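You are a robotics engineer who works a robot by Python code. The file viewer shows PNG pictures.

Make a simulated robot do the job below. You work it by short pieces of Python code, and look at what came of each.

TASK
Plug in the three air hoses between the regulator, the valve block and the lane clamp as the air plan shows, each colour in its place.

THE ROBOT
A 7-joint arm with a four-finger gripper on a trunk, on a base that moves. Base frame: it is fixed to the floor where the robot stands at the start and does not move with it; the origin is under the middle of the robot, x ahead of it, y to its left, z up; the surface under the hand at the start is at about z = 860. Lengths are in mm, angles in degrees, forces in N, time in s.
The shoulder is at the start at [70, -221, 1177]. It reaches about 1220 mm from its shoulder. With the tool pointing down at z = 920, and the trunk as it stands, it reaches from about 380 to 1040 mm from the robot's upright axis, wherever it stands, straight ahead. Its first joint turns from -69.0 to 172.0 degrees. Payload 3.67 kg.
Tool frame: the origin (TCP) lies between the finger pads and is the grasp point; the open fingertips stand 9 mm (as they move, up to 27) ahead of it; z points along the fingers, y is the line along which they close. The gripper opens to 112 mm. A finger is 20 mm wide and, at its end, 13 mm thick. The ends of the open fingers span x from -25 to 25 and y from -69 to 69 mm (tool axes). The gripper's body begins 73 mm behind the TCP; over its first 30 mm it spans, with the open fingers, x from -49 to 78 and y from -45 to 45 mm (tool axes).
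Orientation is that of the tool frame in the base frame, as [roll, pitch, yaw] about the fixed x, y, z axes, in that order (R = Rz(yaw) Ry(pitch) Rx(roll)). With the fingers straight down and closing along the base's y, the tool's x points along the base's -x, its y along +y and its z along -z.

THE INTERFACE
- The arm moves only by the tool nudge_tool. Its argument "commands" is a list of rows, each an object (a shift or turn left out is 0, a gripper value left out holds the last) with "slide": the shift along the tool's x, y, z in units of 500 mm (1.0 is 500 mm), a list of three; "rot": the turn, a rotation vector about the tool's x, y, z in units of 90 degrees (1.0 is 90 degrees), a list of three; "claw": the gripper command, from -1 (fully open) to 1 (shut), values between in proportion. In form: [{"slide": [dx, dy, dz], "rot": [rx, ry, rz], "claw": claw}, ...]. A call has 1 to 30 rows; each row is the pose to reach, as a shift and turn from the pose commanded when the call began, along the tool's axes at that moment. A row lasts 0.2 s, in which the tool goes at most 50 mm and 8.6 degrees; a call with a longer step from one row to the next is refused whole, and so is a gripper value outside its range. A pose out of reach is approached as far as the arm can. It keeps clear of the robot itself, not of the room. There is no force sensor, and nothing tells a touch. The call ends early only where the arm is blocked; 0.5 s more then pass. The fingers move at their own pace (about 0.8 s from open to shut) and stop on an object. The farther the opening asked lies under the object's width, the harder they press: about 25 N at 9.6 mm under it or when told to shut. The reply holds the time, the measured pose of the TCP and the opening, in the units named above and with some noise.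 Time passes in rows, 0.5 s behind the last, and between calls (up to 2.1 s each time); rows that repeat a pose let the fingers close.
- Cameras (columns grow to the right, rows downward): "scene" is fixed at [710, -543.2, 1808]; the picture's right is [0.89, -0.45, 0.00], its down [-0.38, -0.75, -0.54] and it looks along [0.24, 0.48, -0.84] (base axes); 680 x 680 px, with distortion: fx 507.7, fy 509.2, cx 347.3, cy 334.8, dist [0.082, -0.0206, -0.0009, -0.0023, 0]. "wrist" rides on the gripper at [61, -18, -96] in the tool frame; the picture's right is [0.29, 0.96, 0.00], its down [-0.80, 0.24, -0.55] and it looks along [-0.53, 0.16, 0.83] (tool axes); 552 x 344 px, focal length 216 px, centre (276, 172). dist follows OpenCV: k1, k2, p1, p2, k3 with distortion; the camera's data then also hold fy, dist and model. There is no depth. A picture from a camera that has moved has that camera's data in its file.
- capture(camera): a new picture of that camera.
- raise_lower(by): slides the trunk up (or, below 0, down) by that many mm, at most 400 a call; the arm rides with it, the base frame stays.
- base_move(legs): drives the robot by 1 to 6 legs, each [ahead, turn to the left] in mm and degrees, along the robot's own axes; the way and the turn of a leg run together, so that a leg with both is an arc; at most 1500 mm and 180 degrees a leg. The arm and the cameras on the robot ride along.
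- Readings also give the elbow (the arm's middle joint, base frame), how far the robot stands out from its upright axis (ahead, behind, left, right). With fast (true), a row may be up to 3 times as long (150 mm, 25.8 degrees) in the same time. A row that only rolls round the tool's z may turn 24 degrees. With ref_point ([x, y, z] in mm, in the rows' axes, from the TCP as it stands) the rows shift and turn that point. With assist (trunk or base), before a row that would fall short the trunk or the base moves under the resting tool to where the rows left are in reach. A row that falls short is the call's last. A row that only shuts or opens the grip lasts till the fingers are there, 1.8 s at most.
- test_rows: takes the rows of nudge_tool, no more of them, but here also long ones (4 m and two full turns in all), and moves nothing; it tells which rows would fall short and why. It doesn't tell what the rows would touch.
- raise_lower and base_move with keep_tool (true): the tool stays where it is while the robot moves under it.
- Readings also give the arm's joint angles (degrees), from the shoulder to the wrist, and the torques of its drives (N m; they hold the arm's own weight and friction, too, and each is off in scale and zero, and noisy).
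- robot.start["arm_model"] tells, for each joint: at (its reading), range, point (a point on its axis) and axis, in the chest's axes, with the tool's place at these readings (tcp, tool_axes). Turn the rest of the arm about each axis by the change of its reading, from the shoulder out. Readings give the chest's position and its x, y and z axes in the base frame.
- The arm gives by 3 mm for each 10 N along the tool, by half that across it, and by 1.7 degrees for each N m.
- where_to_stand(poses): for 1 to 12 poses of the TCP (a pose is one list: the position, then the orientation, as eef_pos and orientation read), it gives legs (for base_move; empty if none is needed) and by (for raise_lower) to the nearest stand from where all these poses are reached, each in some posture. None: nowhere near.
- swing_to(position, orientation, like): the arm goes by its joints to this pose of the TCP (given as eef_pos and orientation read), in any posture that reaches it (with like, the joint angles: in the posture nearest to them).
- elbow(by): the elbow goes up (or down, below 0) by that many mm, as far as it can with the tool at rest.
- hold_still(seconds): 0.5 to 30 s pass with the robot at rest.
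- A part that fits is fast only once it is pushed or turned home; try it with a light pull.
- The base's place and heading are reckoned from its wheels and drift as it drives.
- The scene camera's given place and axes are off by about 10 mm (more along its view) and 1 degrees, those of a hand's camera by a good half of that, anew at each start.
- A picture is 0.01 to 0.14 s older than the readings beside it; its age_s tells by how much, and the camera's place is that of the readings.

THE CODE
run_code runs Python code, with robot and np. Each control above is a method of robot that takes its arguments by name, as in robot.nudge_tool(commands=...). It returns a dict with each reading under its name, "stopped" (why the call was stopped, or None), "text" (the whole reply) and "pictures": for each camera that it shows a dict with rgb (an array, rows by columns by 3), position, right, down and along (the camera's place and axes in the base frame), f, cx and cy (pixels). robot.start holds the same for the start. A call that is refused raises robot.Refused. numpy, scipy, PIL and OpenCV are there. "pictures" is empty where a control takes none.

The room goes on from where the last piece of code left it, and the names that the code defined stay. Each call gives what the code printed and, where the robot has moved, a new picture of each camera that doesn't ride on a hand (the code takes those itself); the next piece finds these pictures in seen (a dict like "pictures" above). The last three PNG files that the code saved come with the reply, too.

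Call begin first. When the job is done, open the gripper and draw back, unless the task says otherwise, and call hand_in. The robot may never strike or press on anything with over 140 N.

Request:
begin()

```text
The code runs in /workdir/runs/start0.
time: 0.0
eef_pos: [649.3, -343.4, 1187.5]
orientation: [-180.0, 0.0, 179.9]
gripper_width: 112.1
joint angles: [164.0, 4.8, -10.3, 109.9, -2.2, -53.5, -9.9]
joint torques: [29.3, -6.09, -0.03, -15.93, -0.17, 0.13, 0.09]
elbow: [250.2, -272.5, 1663.9]
trunk travel left (down, up): [-625.0, 215.0]
robot x, y, heading: [-0.7, -0.2, -0.2]
stands out: [709.0, 280.0, 300.0, 422.0]
chest position: [0.7, -1.2, 1176.9]
chest axes: [[1.0, 0.0, -0.0001], [0.0, 1.0, 0.0003], [0.0001, -0.0003, 1.0]]
at 0 s; pictures: scene
```

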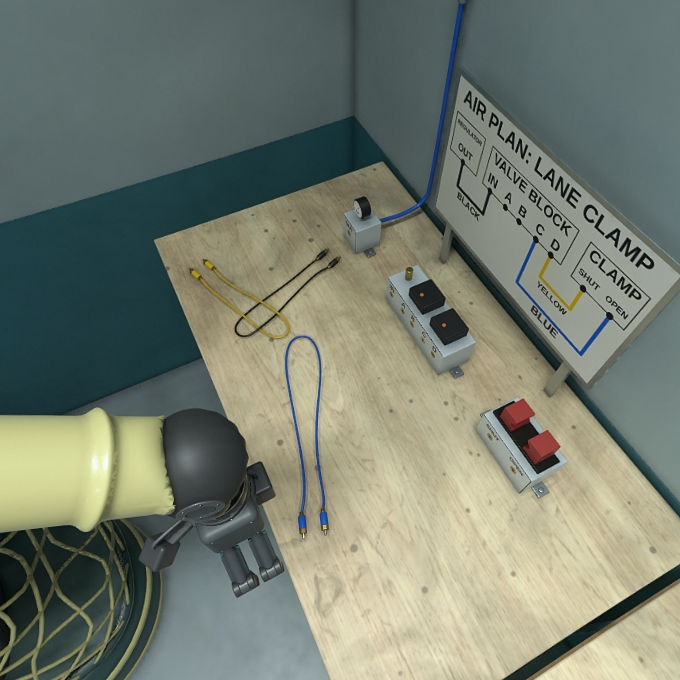

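```python
import numpy as np, json
from PIL import Image
s=robot.start
for k,v in s.items():
    if k=='pictures':
        for c,p in v.items():
            print(c,{a:b for a,b in p.items() if a!='rgb'})
    elif k!='text': print(k,v)
r=robot.capture(camera='wrist')
p=r['pictures']['wrist']
print({a:b for a,b in p.items() if a!='rgb'})
Image.fromarray(p['rgb']).resize((1104,688),Image.LANCZOS).save('w.png')
im=Image.fromarray(s['pictures']['scene']['rgb'])
im.crop((400,60,680,400)).resize((1120,1360),Image.LANCZOS).save('plan.png')
im.crop((160,160,600,560)).resize((1320,1200),Image.LANCZOS).save('tab.png')
```

```text
stopped None
time 0.0
eef_pos [649.3, -343.4, 1187.5]
orientation [-180.0, 0.0, 179.9]
gripper_width 112.1
joint angles [164.0, 4.8, -10.3, 109.9, -2.2, -53.5, -9.9]
joint torques [29.3, -6.09, -0.03, -15.93, -0.17, 0.13, 0.09]
elbow [250.2, -272.5, 1663.9]
trunk travel left (down, up) [-625.0, 215.0]
robot x, y, heading [-0.7, -0.2, -0.2]
stands out [709.0, 280.0, 300.0, 422.0]
chest position [0.7, -1.2, 1176.9]
chest axes [[1.0, 0.0, -0.0001], [0.0, 1.0, 0.0003], [0.0001, -0.0003, 1.0]]
scene {'position': array([ 710. , -543.2, 1808. ]), 'right': array([ 0.8928, -0.4504,  0.    ]), 'down': array([-0.3794, -0.7521, -0.5389]), 'along': array([ 0.2427,  0.4812, -0.8424]), 'f': 507.7, 'cx': 347.3, 'cy': 334.8, 'fy': 509.2, 'dist': array([ 0.082 , -0.0206, -0.0009, -0.0023,  0.    ]), 'model': 'radial', 'age_s': 0.117}
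wrist {'position': array([ 588.6, -361.7, 1283.7]), 'right': array([-0.2873,  0.9578, -0.0018]), 'down': array([0.7971, 0.2402, 0.5541]), 'along': array([ 0.5312,  0.1577, -0.8324]), 'f': 216.5, 'cx': 276.0, 'cy': 172.0, 'age_s': 0.128}
arm_model {'at': [164.02, 4.83, -10.28, 109.91, -2.2, -53.52, -9.9], 'range': [[-66.0, 170.0], [-23.0, 147.0], [-147.0, 147.0], [2.0, 144.0], [-164.0, 164.0], [-115.0, 115.0], [-172.0, 172.0]], 'point': [[69.8, -135.8, 0.1], [69.8, -221.1, 0.2], [112.6, -234.2, 149.6], [246.9, -271.2, 487.9], [389.7, -297.6, 426.0], [648.3, -342.9, 232.0], [648.3, -343.0, 177.0]], 'axis': [[0.0, -1.0, 0.0003], [0.9614, -0.0001, -0.2752], [0.2742, -0.084, 0.958], [0.1944, 0.9805, 0.0303], [0.7922, -0.1387, -0.5943], [-0.172, -0.9851, 0.0007], [0.0002, -0.0007, -1.0]], 'slides': [False, False, False, False, False, False, False], 'tcp': [648.3, -343.1, 10.5], 'tool_axes': [[-1.0, 0.0001, -0.0002], [0.0001, 1.0, -0.0007], [0.0002, -0.0007, -1.0]]}
{'position': array([ 588.6, -361.7, 1283.7]), 'right': array([-0.2873,  0.9578, -0.0018]), 'down': array([0.7971, 0.2402, 0.5541]), 'along': array([ 0.5312,  0.1577, -0.8324]), 'f': 216.5, 'cx': 276.0, 'cy': 172.0, 'age_s': 0.128}
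at 0 s; pictures: w.png, plan.png, tab.png
```

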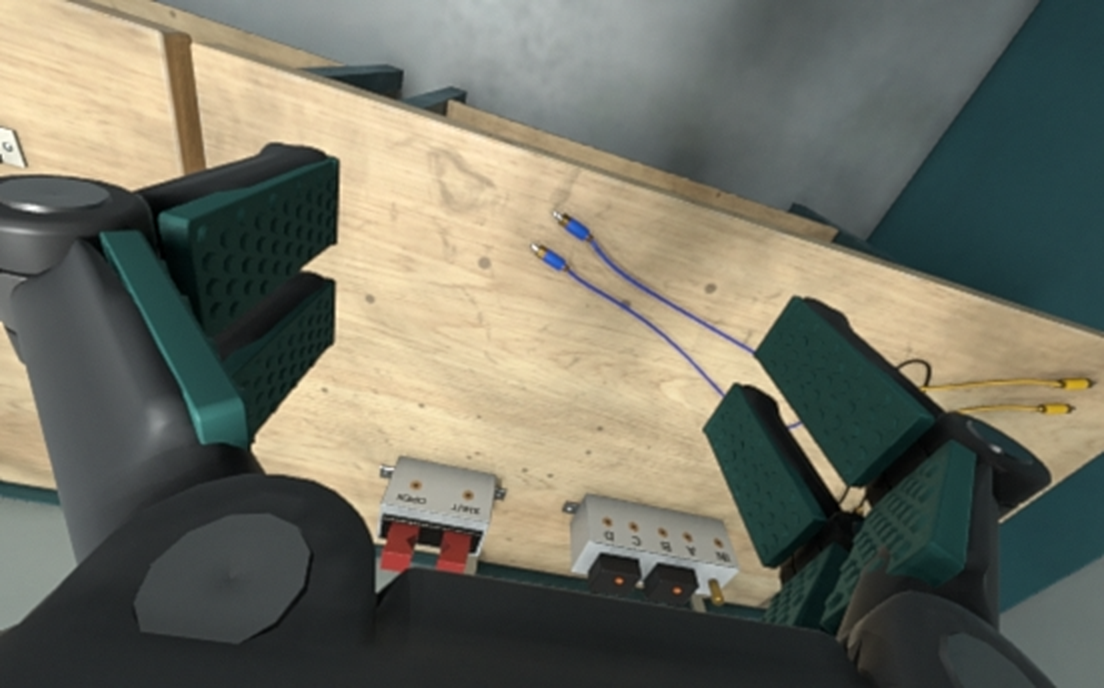

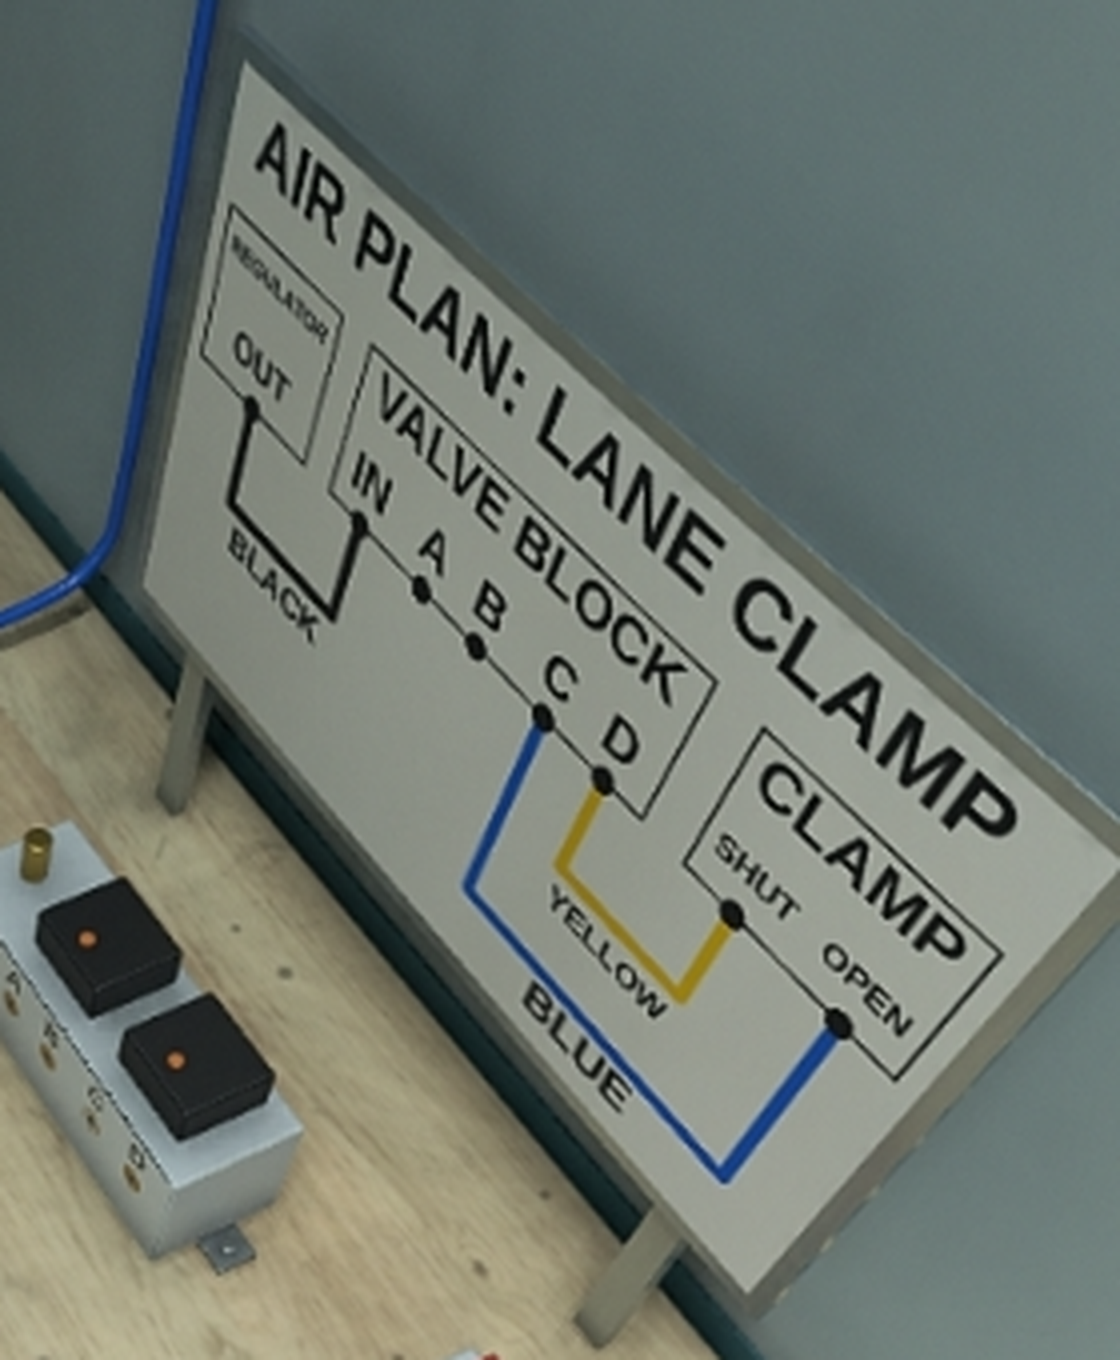

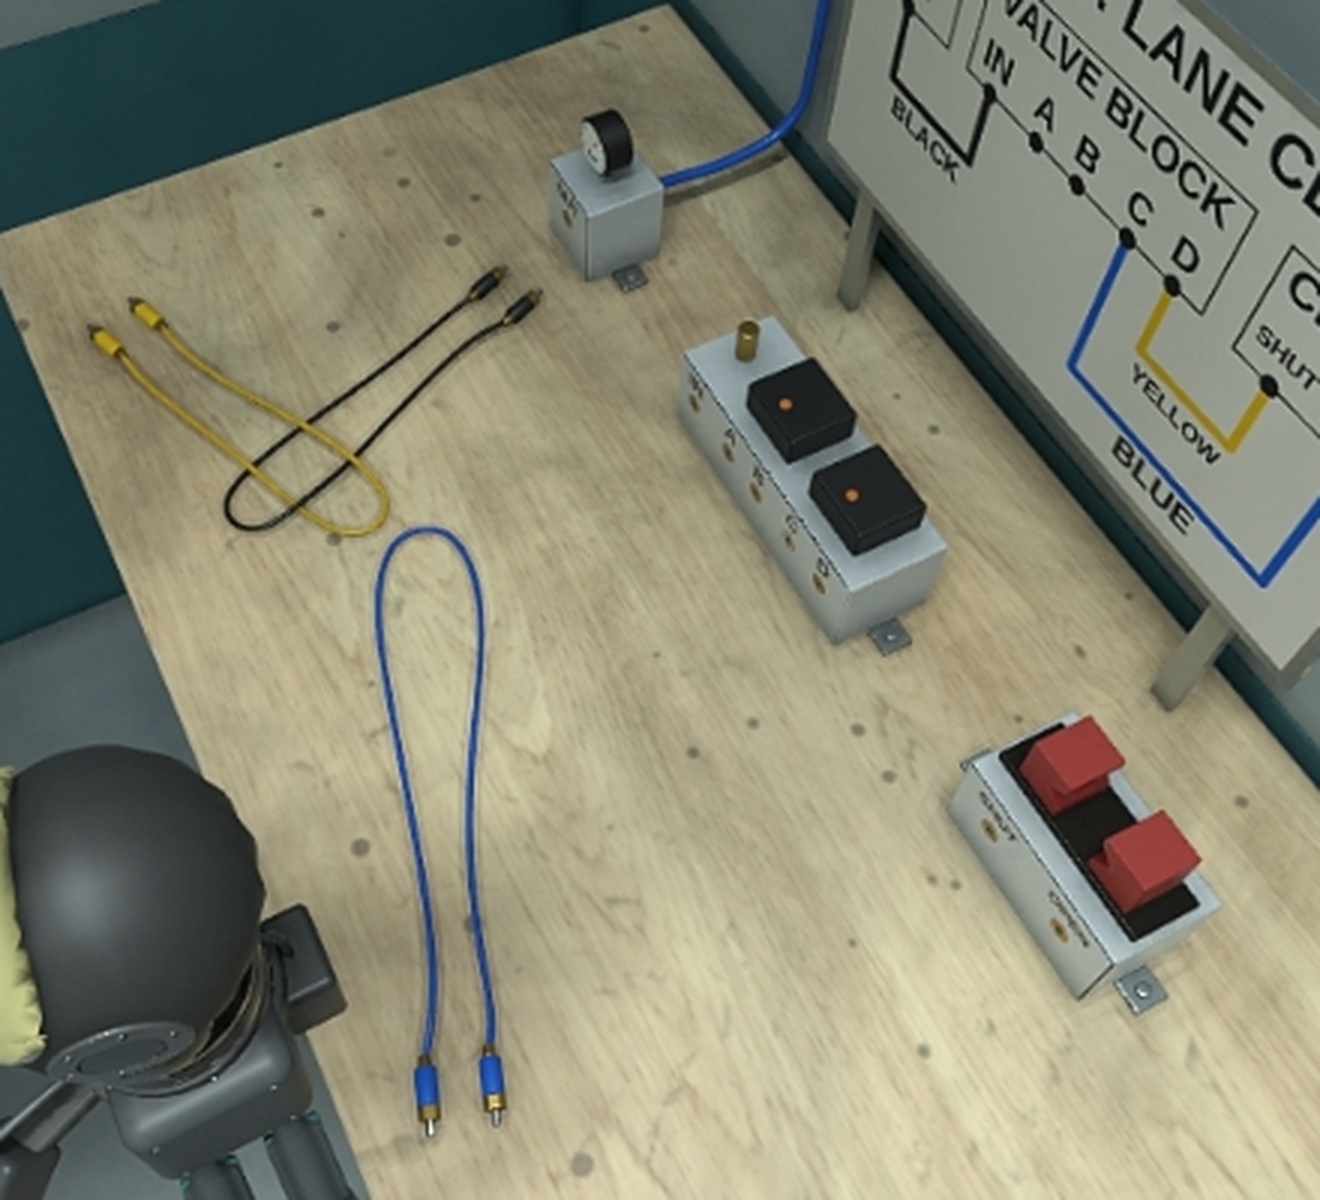

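```python
import cv2
from scipy.spatial.transform import Rotation as Rot
np.set_printoptions(precision=2,suppress=True,linewidth=150)
def ray(p,u,v):
    if 'dist' in p and p.get('dist') is not None:
        K=np.array([[p['f'],0,p['cx']],[0,p.get('fy',p['f']),p['cy']],[0,0,1]])
        x,y=cv2.undistortPoints(np.array([[[u,v]]],float),K,np.array(p['dist'],float))[0,0]
    else:
        x,y=(u-p['cx'])/p['f'],(v-p['cy'])/p['f']
    d=np.array(p['right'])*x+np.array(p['down'])*y+np.array(p['along'])
    return np.array(p['position'],float),d/np.linalg.norm(d)
def onz(p,u,v,z=860):
    o,d=ray(p,u,v); return o+d*(z-o[2])/d[2]
def proj(p,X):
    X=np.atleast_2d(X)-np.array(p['position'])
    c=np.stack([X@p['right'],X@p['down'],X@p['along']],1)
    if p.get('dist') is not None:
        K=np.array([[p['f'],0,p['cx']],[0,p.get('fy',p['f']),p['cy']],[0,0,1]])
        return cv2.projectPoints(c,np.zeros(3),np.zeros(3),K,np.array(p['dist'],float))[0][:,0]
    return np.stack([c[:,0]/c[:,2]*p['f']+p['cx'],c[:,1]/c[:,2]*p['f']+p['cy']],1)
def tri(rays):
    A=np.zeros((3,3));b=np.zeros(3)
    for o,d in rays:
        M=np.eye(3)-np.outer(d,d);A+=M;b+=M@o
    X=np.linalg.solve(A,b)
    return X,[float(np.linalg.norm((np.eye(3)-np.outer(d,d))@(X-o))) for o,d in rays]
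S0=robot.start['pictures']['scene']; W0=p
def c3(u,v): return (160+u/3,160+v/3)
for n,uv in dict(y1=(105,341),y2=(148,313),k1=(485,287),k2=(522,307),b1=(427,1085),b2=(492,1073),ybend=(365,530),kbend=(235,520),bbend=(430,528),
   tabFL=(0,235),tabBL=(670,5),tabF=(370,1195),regFL=(553,240),regFR=(588,280),regBR=(660,257),vFL=(680,415),vFR=(835,643),vBR=(925,603),cFL=(950,808),cFR=(1080,997),leg1=(850,305),leg2=(1168,705)).items():
    print(n,onz(S0,*c3(*uv),865 if n[0] in 'ykb' else 860))
for n,a,b in [('IN',(696,402),(718,543)),('A',(729,450),(688,537)),('B',(756,491),(663,532)),('C',(790,540),(634,526)),('D',(819,582),(608,522)),('SHUT',(989,830),(468,495)),('OPEN',(1059,930),(416,485)),('b1',(427,1085),(575,228)),('b2',(492,1073),(553,260))]:
    print(n,tri([ray(S0,*c3(*a)),ray(W0,b[0]/2,b[1]/2)]))
```

```text
y1 [737.56 310.01 865.  ]
y2 [776.75 322.53 865.  ]
k1 [1028.84  227.72  865.  ]
k2 [1046.48  195.26  865.  ]
b1 [ 734.49 -318.5   865.  ]
b2 [ 771.47 -329.85  865.  ]
ybend [850.88  56.   865.  ]
kbend [769.59 106.68 865.  ]
bbend [893.96  36.21 865.  ]
tabFL [696.35 459.83 860.  ]
tabBL [1331.62  464.5   860.  ]
tabF [ 682.03 -356.65  860.  ]
regFL [1103.26  252.77  860.  ]
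regFR [1109.27  200.65  860.  ]
regBR [1174.06  195.96  860.  ]
vFL [1109.86   46.6   860.  ]
vFR [1110.05 -176.21  860.  ]
vBR [1184.43 -177.59  860.  ]
cFL [1111.53 -313.47  860.  ]
cFR [1111.83 -448.8   860.  ]
leg1 [1286.35   80.9   860.  ]
leg2 [1285.78 -317.32  860.  ]
IN (array([1103.42,   37.72,  905.18]), [13.474020161310902, 13.474020161310857])
A (array([1105.42,   -9.53,  902.52]), [13.232639779892597, 13.232639779892558])
B (array([1105.99,  -48.9 ,  901.11]), [12.812338067383962, 12.812338067383688])
C (array([1108.29,  -93.55,  897.94]), [12.91156587603072, 12.91156587603069])
D (array([1108.78, -133.12,  898.68]), [11.974434090621846, 11.974434090621866])
SHUT (array([1112.89, -335.91,  893.37]), [8.405261741784463, 8.405261741784347])
OPEN (array([1114.26, -407.43,  891.95]), [7.306298591841089, 7.306298591840889])
b1 (array([ 738.24, -295.02,  791.12]), [5.9857012819123865, 5.985701281912511])
b2 (array([ 777.3 , -310.18,  805.74]), [6.386612756985107, 6.3866127569852615])
at 0 s; pictures: none, as the robot has not moved
```

```python
def Rdown(head,tilt=0):
    # head: heading (deg) of tool -x (plug tip direction); tilt>0: fingers lean forward (toward the tip direction)
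    R0=np.array([[-1,0,0],[0,1,0],[0,0,-1.]])
    return Rot.from_euler('z',head,degrees=True).as_matrix()@Rot.from_euler('y',-tilt,degrees=True).as_matrix()@R0
def eul(R): return Rot.from_matrix(R).as_euler('xyz',degrees=True)
def Rof(e): return Rot.from_euler('xyz',e,degrees=True).as_matrix()
print(Rdown(0,20))
P=[[1080,230,900,0],[1080,38,900,0],[1080,-130,900,0],[1080,-410,900,0],[737,310,870,105],[776,322,870,105],[1028,227,870,40],[734,-318,870,-108],[771,-330,870,-108],[1080,230,1050,0],[737,310,1050,105],[734,-318,1050,-108]]
r=robot.where_to_stand(poses=[list(map(float,q[:3]))+list(map(float,eul(Rdown(q[3])))) for q in P])
print(r['text'])
```

```text
[[-0.94  0.    0.34]
 [ 0.    1.    0.  ]
 [-0.34  0.   -0.94]]
legs: [[0.0, 14.0], [309.2, 0.0], [0.0, -14.0]]
by: 0.0
at 0 s; pictures: scene
```

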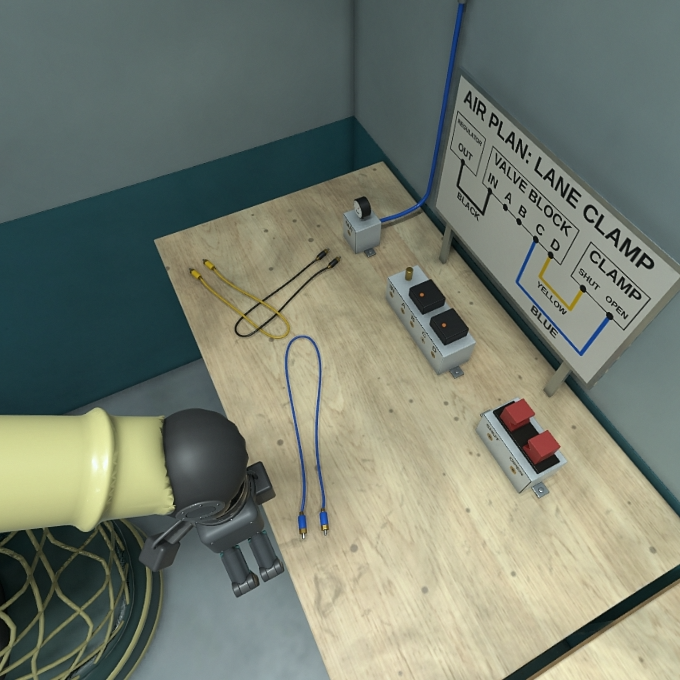

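```python
r=robot.base_move(legs=[[0,14],[305,0],[0,-14]])
print(r['text'])
LOG=[]
def cap(name=None,scale=2,cam='wrist'):
    r=robot.capture(camera=cam)
    p=dict(r['pictures'][cam]); 
    p['tcp']=np.array(r['eef_pos']);p['R']=Rof(r['orientation']);p['w']=r['gripper_width'];p['q']=r['joint angles']
    if cam=='wrist': LOG.append(p); p['id']=len(LOG)-1
    if name:
        im=Image.fromarray(p['rgb']); im.resize((im.width*scale,im.height*scale),Image.BICUBIC).save(name+'.png')
    return p
p=cap('w')
print(p['tcp'],p['position'])
```

```text
time: 4.2
eef_pos: [950.1, -268.8, 1187.1]
orientation: [-180.0, 0.0, 179.9]
gripper_width: 112.1
joint angles: [164.0, 4.8, -10.3, 109.9, -2.2, -53.6, -9.9]
joint torques: [30.02, -4.92, -0.33, -14.9, -0.21, 0.35, 0.2]
elbow: [548.4, -197.5, 1666.5]
trunk travel left (down, up): [-625.0, 215.0]
robot x, y, heading: [299.3, 72.4, -0.2]
stands out: [708.0, 280.0, 300.0, 423.0]
chest position: [301.0, 74.7, 1177.5]
chest axes: [[1.0, 0.0005, 0.0001], [-0.0005, 1.0, 0.0007], [-0.0001, -0.0007, 1.0]]
Traceback (most recent call last):
  File "code4", line 13, in <module>
    p=cap('w')
  File "code4", line 8, in cap
    p['tcp']=np.array(r['eef_pos']);p['R']=Rof(r['orientation']);p['w']=r['gripper_width'];p['q']=r['joint angles']
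                      ~^^^^^^^^^^^
KeyError: 'eef_pos'
at 4 s; pictures: scene
```

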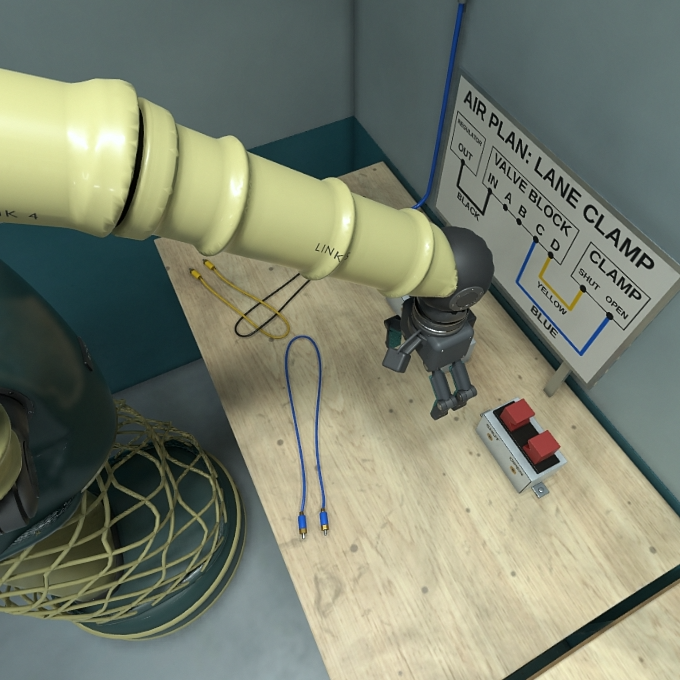

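```python
r0=r
r=robot.capture(camera='wrist')
print(r.keys(), r['text'])
print({a:b for a,b in r['pictures']['wrist'].items() if a!='rgb'})
Image.fromarray(r['pictures']['wrist']['rgb']).resize((1104,688),Image.BICUBIC).save('w.png')
r=robot.nudge_tool(commands=[{"slide":[0,0,0]}])
print(r.keys(), r['text'], r['pictures'].keys())
```

```text
dict_keys(['stopped', 'text', 'taken', 'pictures']) taken
{'position': array([ 889.6, -286.8, 1285.2]), 'right': array([-0.29,  0.96, -0.  ]), 'down': array([0.8 , 0.24, 0.55]), 'along': array([ 0.53,  0.16, -0.83]), 'f': 216.5, 'cx': 276.0, 'cy': 172.0, 'age_s': 0.132}
dict_keys(['stopped', 'text', 'time', 'eef_pos', 'orientation', 'gripper_width', 'joint angles', 'joint torques', 'elbow', "joints allow a turn about the tool's z of", 'trunk travel left (down, up)', 'robot x, y, heading', 'stands out', 'chest position', 'chest axes', 'pictures']) time: 4.4
eef_pos: [949.3, -268.4, 1187.4]
orientation: [-180.0, 0.0, -180.0]
gripper_width: 112.1
joint angles: [164.0, 4.8, -10.3, 109.9, -2.2, -53.6, -9.9]
joint torques: [29.25, -6.37, -0.46, -16.63, -0.2, 0.07, 0.19]
elbow: [547.3, -196.9, 1668.4]
joints allow a turn about the tool's z of: [80.0, -210.0]
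trunk travel left (down, up): [-625.0, 215.0]
robot x, y, heading: [299.3, 72.4, -0.1]
stands out: [709.0, 280.0, 300.0, 422.0]
chest position: [301.5, 75.2, 1177.5]
chest axes: [[1.0, 0.001, -0.0002], [-0.001, 1.0, 0.0002], [0.0002, -0.0002, 1.0]] dict_keys([])
at 4 s; pictures: scene, w.png
```

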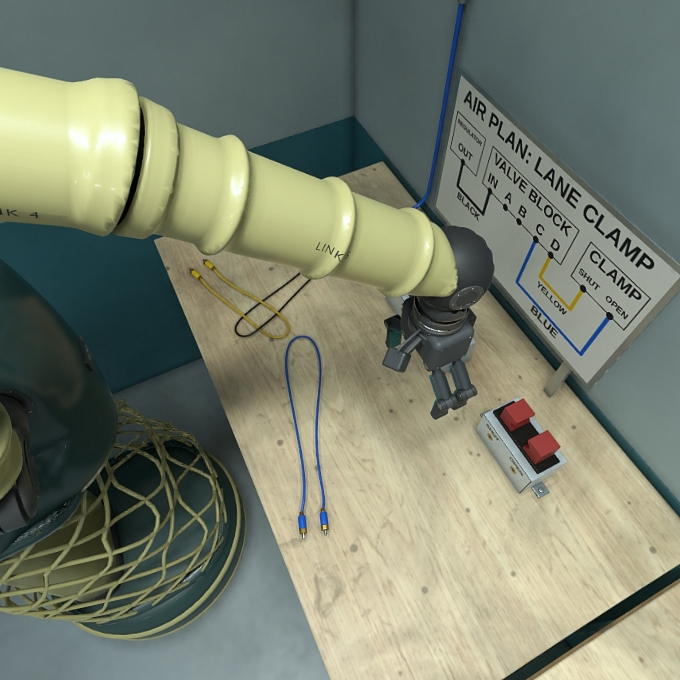

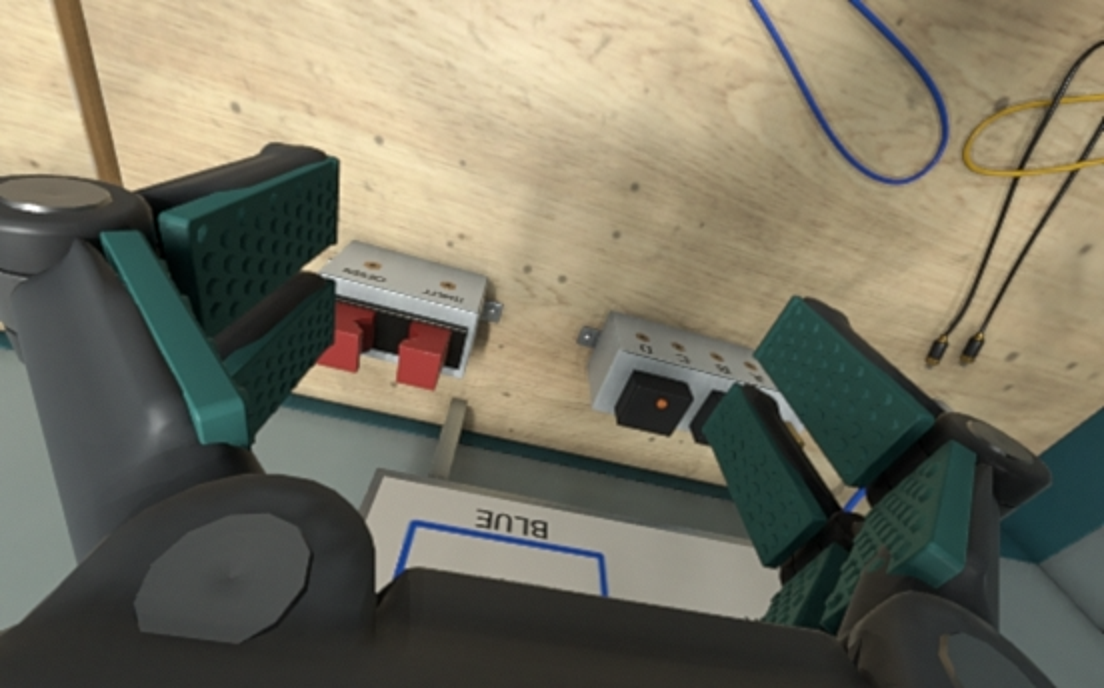

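```python
from scipy.spatial.transform import Slerp
def camR(p): return np.stack([p['right'],p['down'],p['along']],1).astype(float)
_w=robot.start['pictures']['wrist']; _R=Rof(robot.start['orientation'])
RC0=_R.T@camR(_w); TC0=_R.T@(np.array(_w['position'])-np.array(robot.start['eef_pos']))
print(RC0.round(4),TC0)
U,_,Vt=np.linalg.svd(RC0); RC0=U@Vt
class St: pass
G=St(); G.pos=np.array(r['eef_pos'],float); G.R=Rof(r['orientation']); G.claw=-1.; G.last=r
def show(r):
    print('t',r['time'],'pos',r['eef_pos'],'ori',r['orientation'],'w',r['gripper_width'],'q',r['joint angles'],'stop',r['stopped'])
def sync(r=None):
    r=r or G.last
    G.pos=np.array(r['eef_pos'],float); G.R=Rof(r['orientation'])
def rows_to(wps,step=30,astep=6,claw=None):
    rows=[];p0=G.pos;R0=G.R
    for p1,R1 in wps:
        p1=np.array(p1,float)
        ang=np.degrees(Rot.from_matrix(R0.T@R1).magnitude())
        n=max(1,int(np.ceil(max(np.linalg.norm(p1-p0)/step,ang/astep))))
        rv=Rot.from_matrix(R0.T@R1).as_rotvec()
        for i in range(1,n+1):
            rows.append((p0+(p1-p0)*i/n,R0@Rot.from_rotvec(rv*i/n).as_matrix()))
        p0,R0=p1,R1
    return rows
def enc(rows,claw=None):
    out=[]
    for p,R in rows:
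        d={'slide':[float(x) for x in G.R.T@(p-G.pos)/500],'rot':[float(x) for x in np.degrees(Rot.from_matrix(G.R.T@R).as_rotvec())/90]}
        if claw is not None: d['claw']=float(claw)
        out.append(d)
    return out
def path(wps,step=30,astep=6,claw=None,quiet=False,hold=0):
    rows=rows_to(wps,step,astep); rows+= [rows[-1]]*hold
    if claw is not None: G.claw=claw
    while rows:
        ch=rows[:min(30,max(1,int(150/astep)))]; rows=rows[len(ch):]
        r=robot.nudge_tool(commands=enc(ch,claw)); G.last=r
        G.pos,G.R=ch[-1][0].copy(),ch[-1][1].copy()
        err=np.array(r['eef_pos'])-G.pos; ea=np.degrees(Rot.from_matrix(G.R.T@Rof(r['orientation'])).magnitude())
        if r['stopped'] or np.linalg.norm(err)>12 or ea>5:
            print('!! ',r['text'],'err',err,ea); sync(r); raise RuntimeError('motion fell short')
    if not quiet: show(r); print('   err',err,round(ea,2))
    return r
def move(pos,R=None,**k): return path([(pos,G.R if R is None else R)],**k)
def test(wps):
    rows=[(np.array(p,float),R) for p,R in wps]
    print(robot.test_rows(commands=enc(rows))['text'])
def claw_for(w): return 1-2*w/112.1
def grip(w,quiet=False):
    c=claw_for(w); G.claw=c
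    r=robot.nudge_tool(commands=[{'claw':float(c)}]); G.last=r
    if not quiet: show(r)
    return r
LOG=[]
def cap(name=None,scale=2,cam='wrist'):
    r=robot.capture(camera=cam)
    p=dict(r['pictures'][cam])
    if cam=='wrist':
        Rc=camR(p);U,_,Vt=np.linalg.svd(Rc);Rc=U@Vt
        p['R']=Rc@RC0.T; p['tcp']=np.array(p['position'])-p['R']@TC0
        p['cmd']=(G.pos.copy(),G.R.copy()); p['w']=G.last['gripper_width']
        LOG.append(p); p['id']=len(LOG)-1
    if name:
        im=Image.fromarray(p['rgb']); im.resize((im.width*scale,im.height*scale),Image.BICUBIC).save(name+'.png')
    return p
for i in range(6):
    p=cap(); print(p['tcp'],eul(p['R']),p['position'])
move([960,-110,1030],Rdown(0))
p=cap('a'); print(p['id'],p['tcp'])
```

```text
[[ 0.29 -0.8  -0.53]
 [ 0.96  0.24  0.16]
 [ 0.   -0.55  0.83]] [ 60.67 -18.41 -96.2 ]
[ 950.02 -268.07 1188.27] [179.93  -0.05 179.92] [ 889.4 -286.5 1284.5]
[ 950.02 -268.07 1188.27] [179.93  -0.05 179.92] [ 889.4 -286.5 1284.5]
[ 950.02 -268.07 1188.27] [179.93  -0.05 179.92] [ 889.4 -286.5 1284.5]
[ 950.02 -268.07 1188.27] [179.93  -0.05 179.92] [ 889.4 -286.5 1284.5]
[ 950.02 -268.07 1188.27] [179.93  -0.05 179.92] [ 889.4 -286.5 1284.5]
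[ 950.02 -268.07 1188.27] [179.93  -0.05 179.92] [ 889.4 -286.5 1284.5]
t 6.5 pos [960.6, -107.9, 1030.9] ori [-179.9, -0.1, -180.0] w 112.1 q [151.9, -4.2, 1.5, 115.6, 4.9, -36.4, -0.7] stop None
   err [0.6 2.1 0.9] 0.14
6 [ 959.64 -108.8  1030.17]
at 6 s; pictures: scene, a.png
```

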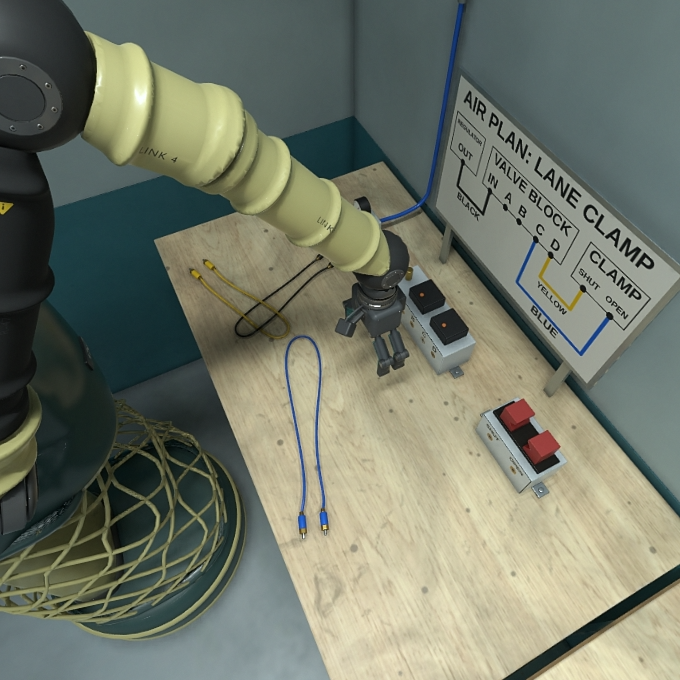

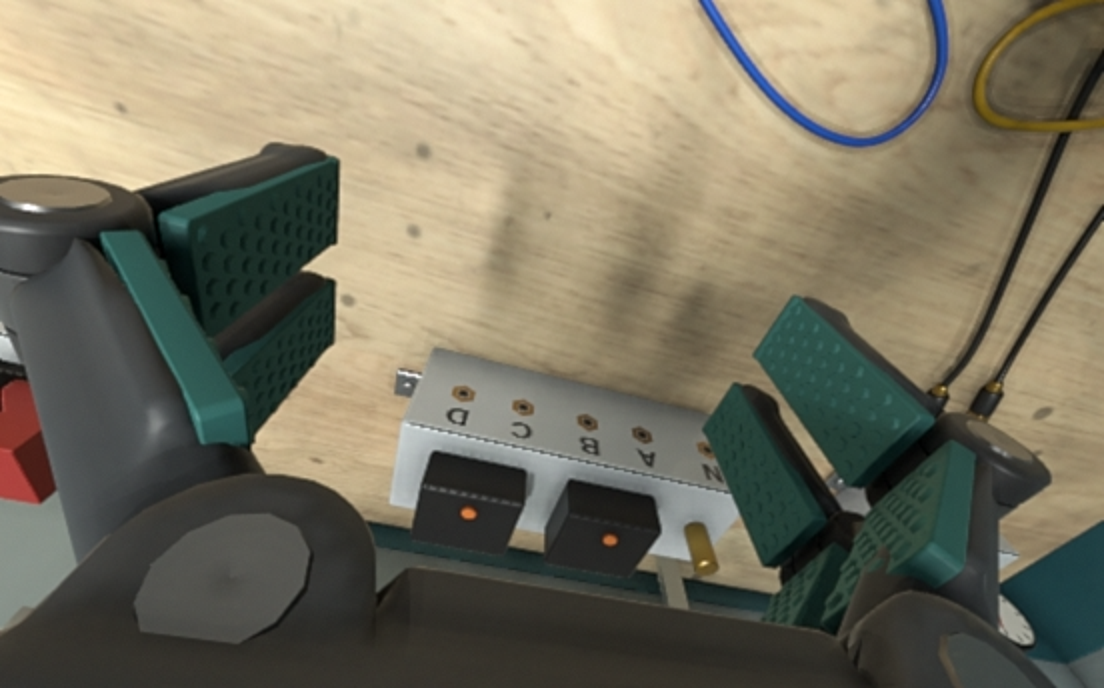

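```python
def sheet(ids,name,cols=3,scale=1):
    ims=[Image.fromarray(LOG[i]['rgb']) for i in ids]
    w,h=ims[0].size; rows=(len(ims)+cols-1)//cols
    S=Image.new('RGB',(w*cols,h*rows))
    for k,im in enumerate(ims): S.paste(im,((k%cols)*w,(k//cols)*h))
    S.resize((int(S.width*scale),int(S.height*scale)),Image.BICUBIC).save(name+'.png')
def look(pos,head,tilt=0,roll=0):
    R=Rdown(head,tilt)@Rot.from_euler('x',roll,degrees=True).as_matrix()
    r=move(pos,R,quiet=True,hold=2); p=cap(); 
    print(p['id'],p['tcp'],p['tcp']-G.pos,r['joint angles'])
    return p['id']
ids=[]
for a in [([1020,-110,950],0,0),([1030,-110,930],0,25),([1020,-60,950],-30,15),([1020,-160,950],30,15),
          ([1020,-370,950],0,0),([1030,-370,930],0,25),([1020,-320,950],-30,15),([1020,-420,950],30,15),([950,-250,1000],0,10)]:
    ids.append(look(*a))
sheet(ids,'a')
```

```text
7 [1021.6  -109.38  951.36] [1.6  0.62 1.36] [140.4, -4.0, 0.8, 107.4, 4.7, -33.1, -0.7]
8 [1030.13 -108.21  929.95] [ 0.13  1.79 -0.05] [141.7, -3.7, 2.1, 119.3, 5.2, 2.7, -1.1]
9 [1020.87  -57.36  950.55] [0.87 2.64 0.55] [143.2, -8.8, 7.0, 113.4, -21.5, -18.9, 61.1]
10 [1021.   -160.5   950.14] [ 1.   -0.5   0.14] [141.1, 24.4, 13.4, 114.8, -51.8, -23.6, 9.7]
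11 [1020.91 -369.05  950.14] [0.91 0.95 0.14] [141.6, 32.7, 3.1, 102.0, -41.3, -43.7, 13.3]
12 [1029.92 -368.88  930.98] [-0.08  1.12  0.98] [143.9, 24.7, -9.2, 113.4, -50.7, -4.5, 24.7]
13 [1020.93 -320.19  949.55] [ 0.93 -0.19 -0.45] [143.4, 12.8, -7.6, 112.6, -33.4, -17.3, 46.5]
14 [1018.74 -418.26  951.03] [-1.26  1.74  1.03] [147.1, 48.6, 4.3, 104.5, -52.7, -37.4, -16.5]
15 [ 950.28 -249.19 1002.32] [0.28 0.81 2.32] [153.4, 21.8, 0.9, 121.7, -43.6, -26.6, 28.0]
at 26 s; pictures: scene, a.png
```

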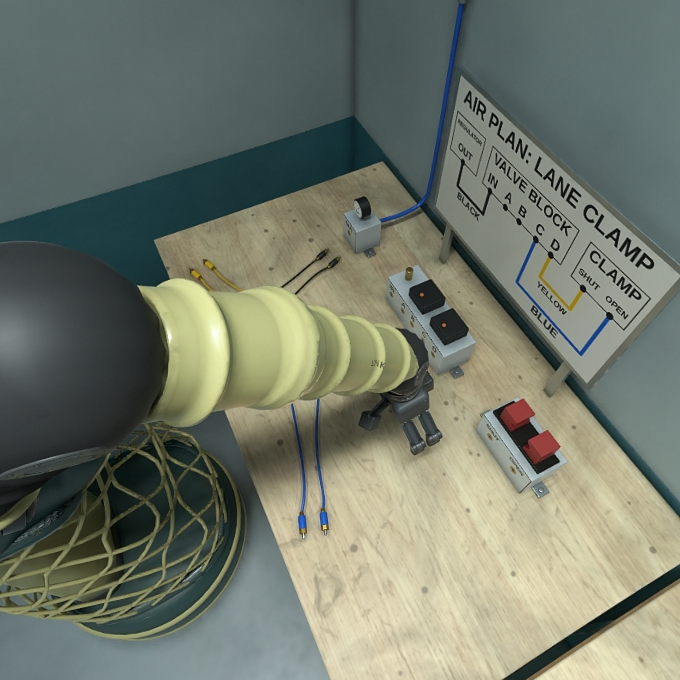

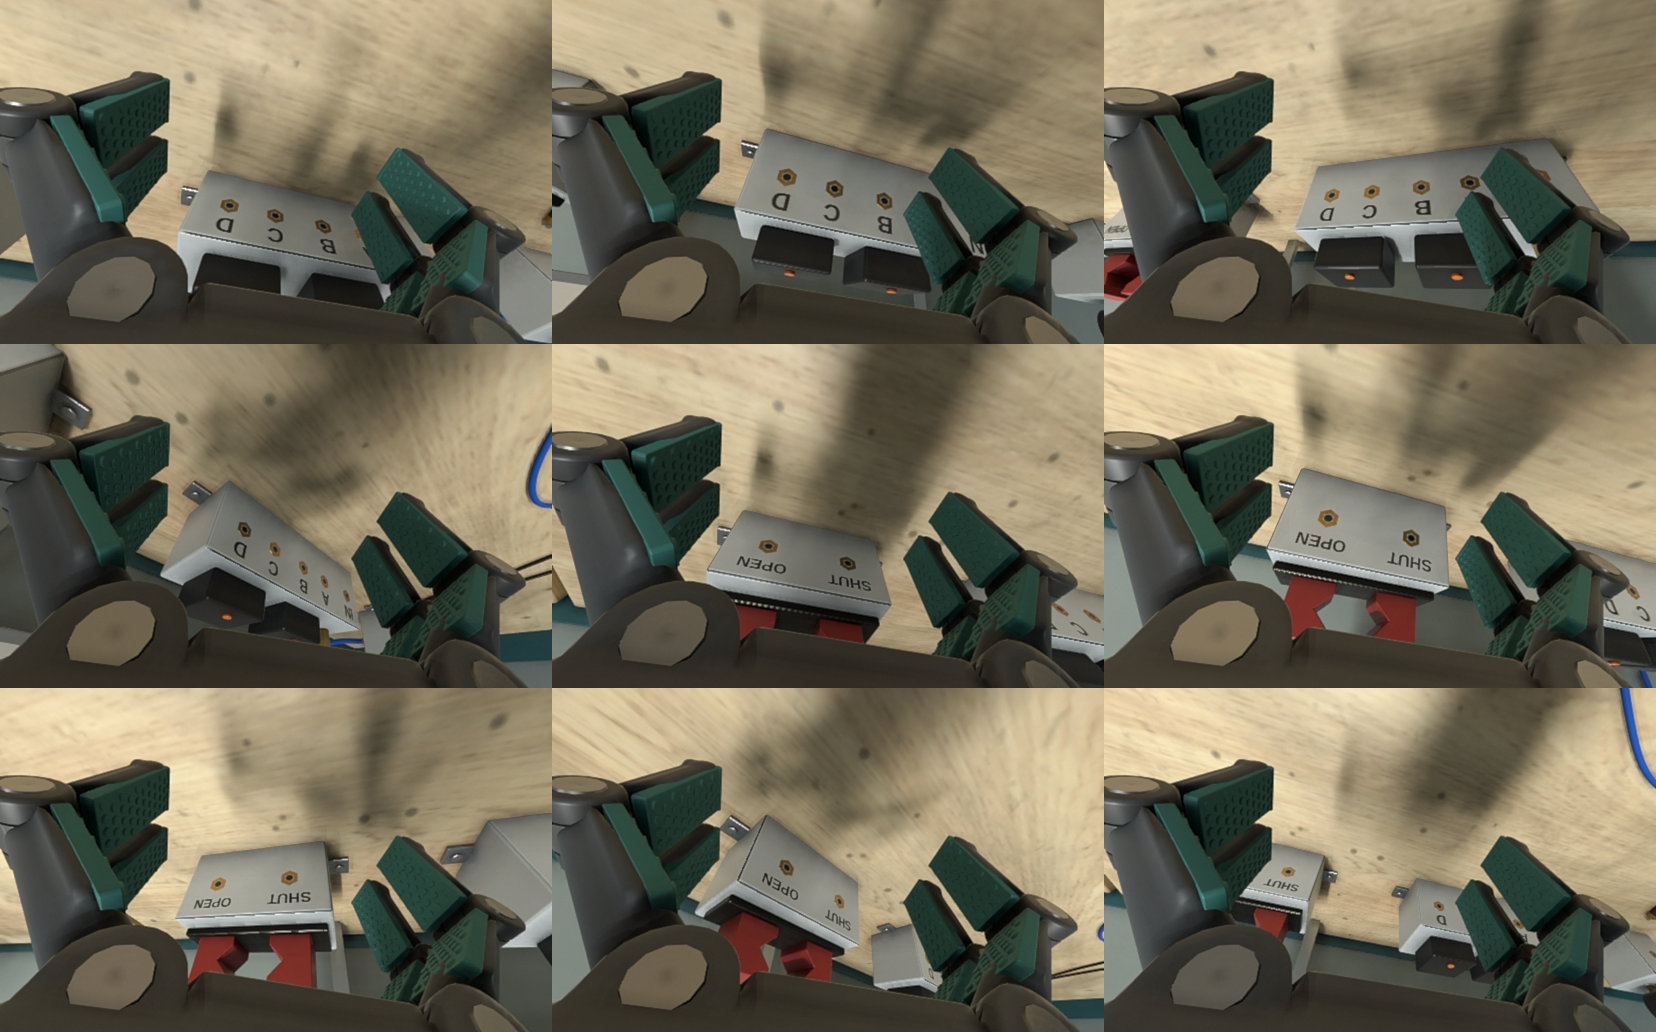

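```python
ids=[]
for a in [([1020,30,950],0,0),([1030,30,930],0,25),([1020,70,950],-30,15),([1020,-10,950],30,15),
          ([1020,220,950],0,0),([1030,220,940],0,25),([1020,260,950],-30,15),([1020,180,950],30,15),([1010,195,920],35,0)]:
    ids.append(look(*a))
print(G.last['text'])
sheet(ids,'a')
```

```text
16 [1021.02   30.38  952.93] [1.02 0.38 2.93] [136.1, 3.2, 23.1, 104.1, -29.6, -38.7, 39.0]
17 [1029.68   30.    931.48] [-0.32  0.    1.48] [137.7, 1.3, 22.3, 115.9, -94.1, -20.8, 102.2]
18 [1020.8    71.16  952.07] [0.8  1.16 2.07] [134.9, 2.1, 31.0, 107.9, -62.2, -39.2, 102.4]
19 [1019.22  -10.05  950.21] [-0.78 -0.05  0.21] [130.9, 24.3, 35.0, 113.6, -73.9, -36.1, 39.1]
20 [1019.54  222.56  951.31] [-0.46  2.56  1.31] [123.5, 0.7, 45.9, 92.7, -49.0, -52.9, 64.0]
21 [1028.06  219.89  941.48] [-1.94 -0.11  1.48] [135.5, -12.2, 33.1, 103.9, -72.7, -28.0, 94.4]
22 [1019.94  261.59  952.18] [-0.06  1.59  2.18] [131.4, -13.1, 38.6, 93.3, -51.2, -45.6, 103.2]
23 [1019.12  179.03  950.65] [-0.88 -0.97  0.65] [126.9, 6.9, 43.5, 105.0, -69.6, -37.3, 49.7]
24 [1010.23  195.64  921.09] [0.23 0.64 1.09] [118.9, 5.5, 49.0, 95.8, -58.3, -54.1, 33.9]
time: 47.1
eef_pos: [1009.7, 195.9, 919.2]
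orientation: [179.9, 0.0, -144.9]
gripper_width: 112.1
joint angles: [118.9, 5.5, 49.0, 95.8, -58.3, -54.1, 33.9]
joint torques: [47.53, 5.94, 13.09, -9.55, -0.11, 0.15, 0.28]
elbow: [837.2, -165.3, 1407.5]
joints allow a turn about the tool's z of: [160.0, -210.0]
trunk travel left (down, up): [-625.0, 215.0]
robot x, y, heading: [299.4, 72.4, -0.1]
stands out: [772.0, 280.0, 300.0, 325.0]
chest position: [301.0, 75.1, 1177.2]
chest axes: [[1.0, 0.0011, -0.0005], [-0.0011, 1.0, -0.0001], [0.0005, 0.0001, 1.0]]
at 47 s; pictures: scene, a.png
```

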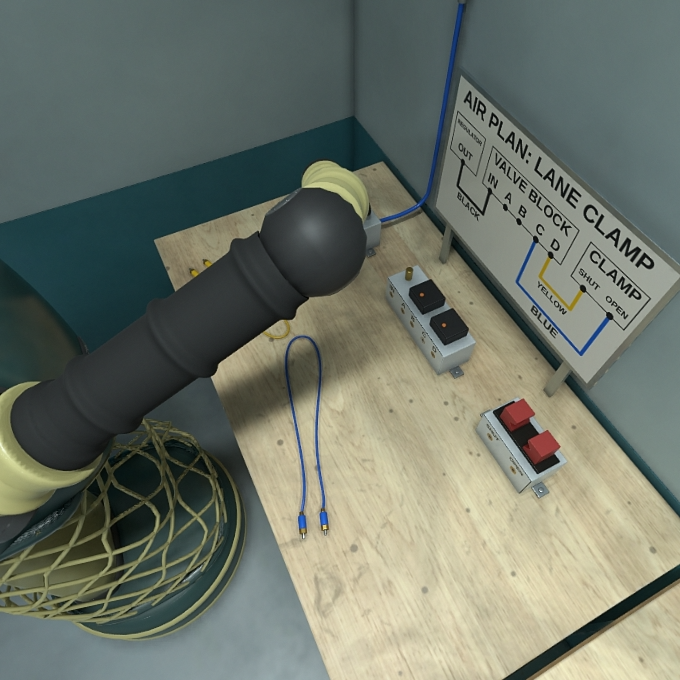

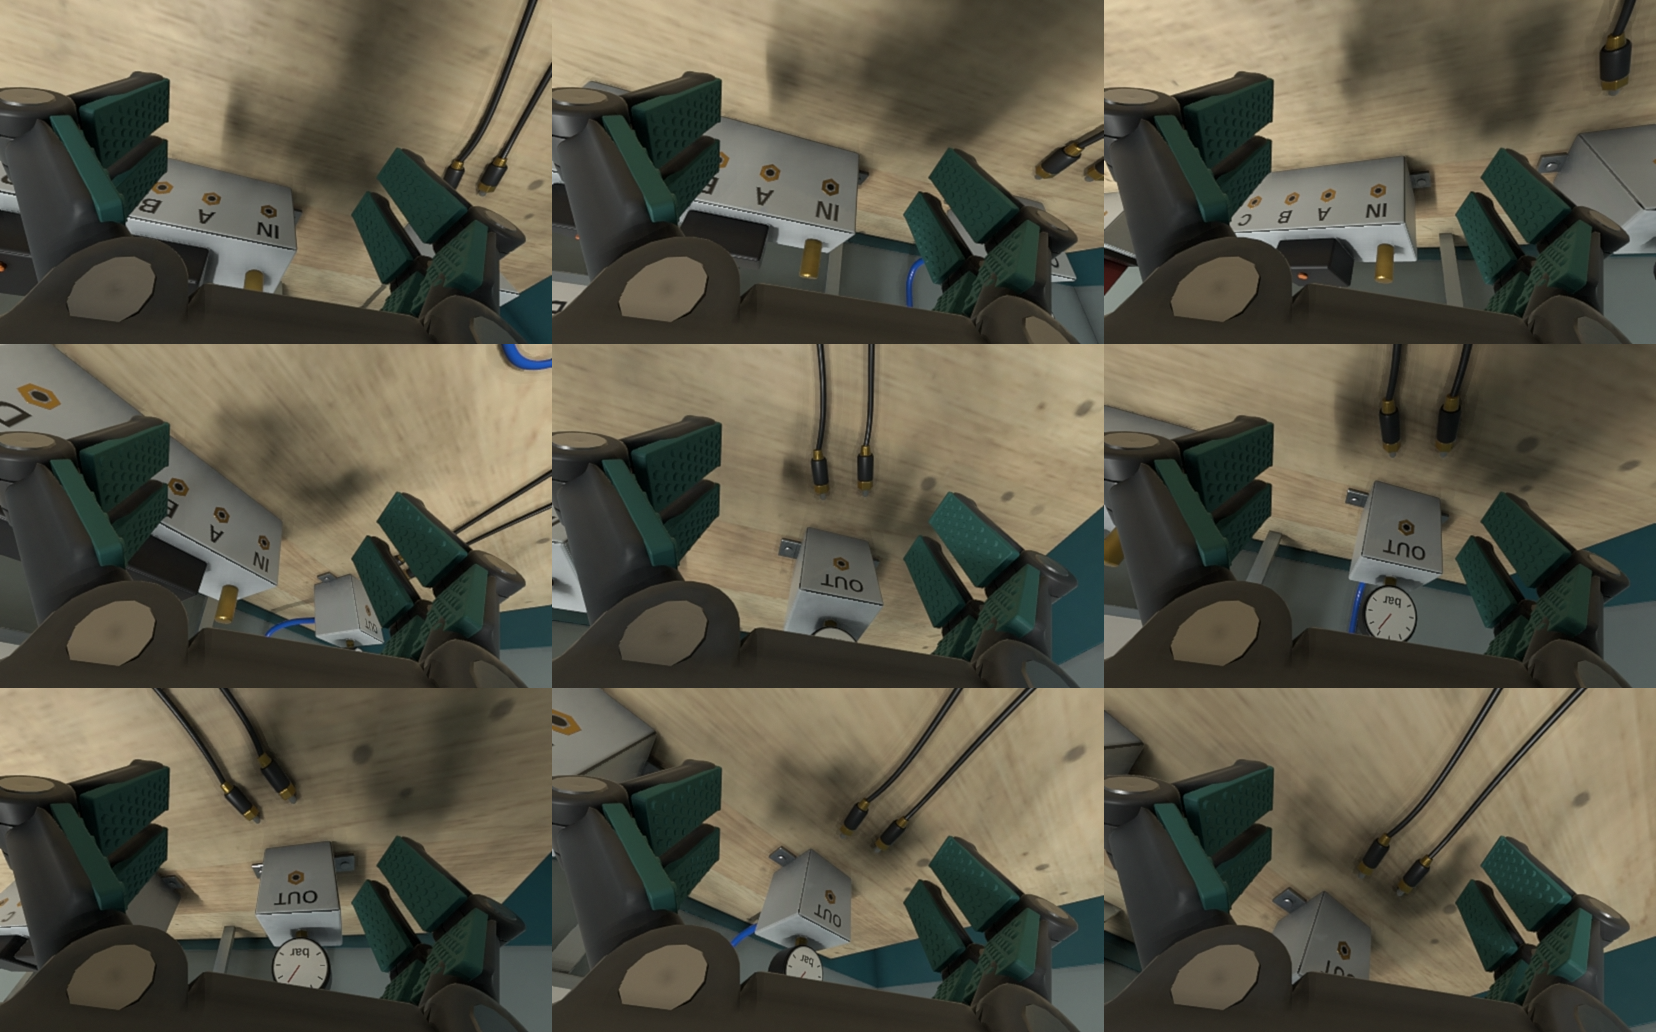

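```python
ids=[]
for a in [([1010,200,930],80,0),([900,140,930],30,-15),([830,130,930],30,0),([850,150,930],100,0),([770,300,930],100,0),([780,340,930],60,0)]:
    ids.append(look(*a))
print(G.last['text'])
sheet(ids,'a',cols=2,scale=1.5)
```

```text
25 [1008.02  200.15  931.93] [-1.98  0.15  1.93] [115.5, 8.5, 55.2, 95.7, -64.2, -59.7, -7.7]
26 [900.64 139.09 931.67] [ 0.64 -0.91  1.67] [123.1, 7.7, 47.6, 106.3, -48.7, -61.5, 38.3]
27 [832.01 129.66 931.5 ] [ 2.01 -0.34  1.5 ] [132.7, 7.4, 43.5, 123.9, -63.0, -39.7, 55.5]
28 [848.89 149.28 930.9 ] [-1.11 -0.72  0.9 ] [122.9, 13.3, 53.3, 120.0, -70.8, -52.4, -10.5]
29 [769.52 298.73 932.75] [-0.48 -1.27  2.75] [122.4, -3.3, 61.1, 115.1, -67.2, -51.7, 1.9]
30 [779.55 338.79 931.47] [-0.45 -1.21  1.47] [126.5, -9.6, 58.3, 109.8, -58.8, -47.4, 36.4]
time: 59.7
eef_pos: [779.7, 339.3, 929.6]
orientation: [179.8, 0.1, -120.0]
gripper_width: 112.1
joint angles: [126.5, -9.6, 58.3, 109.8, -58.8, -47.4, 36.4]
joint torques: [37.44, 14.12, 11.41, -8.56, -0.28, 0.21, 0.2]
elbow: [790.8, -27.8, 1464.6]
joints allow a turn about the tool's z of: [60.0, -220.0]
trunk travel left (down, up): [-625.0, 215.0]
robot x, y, heading: [299.4, 72.4, -0.1]
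stands out: [580.0, 280.0, 323.0, 300.0]
chest position: [300.3, 76.4, 1176.6]
chest axes: [[1.0, 0.001, -0.0001], [-0.001, 1.0, 0.0001], [0.0001, -0.0001, 1.0]]
at 60 s; pictures: scene, a.png
```

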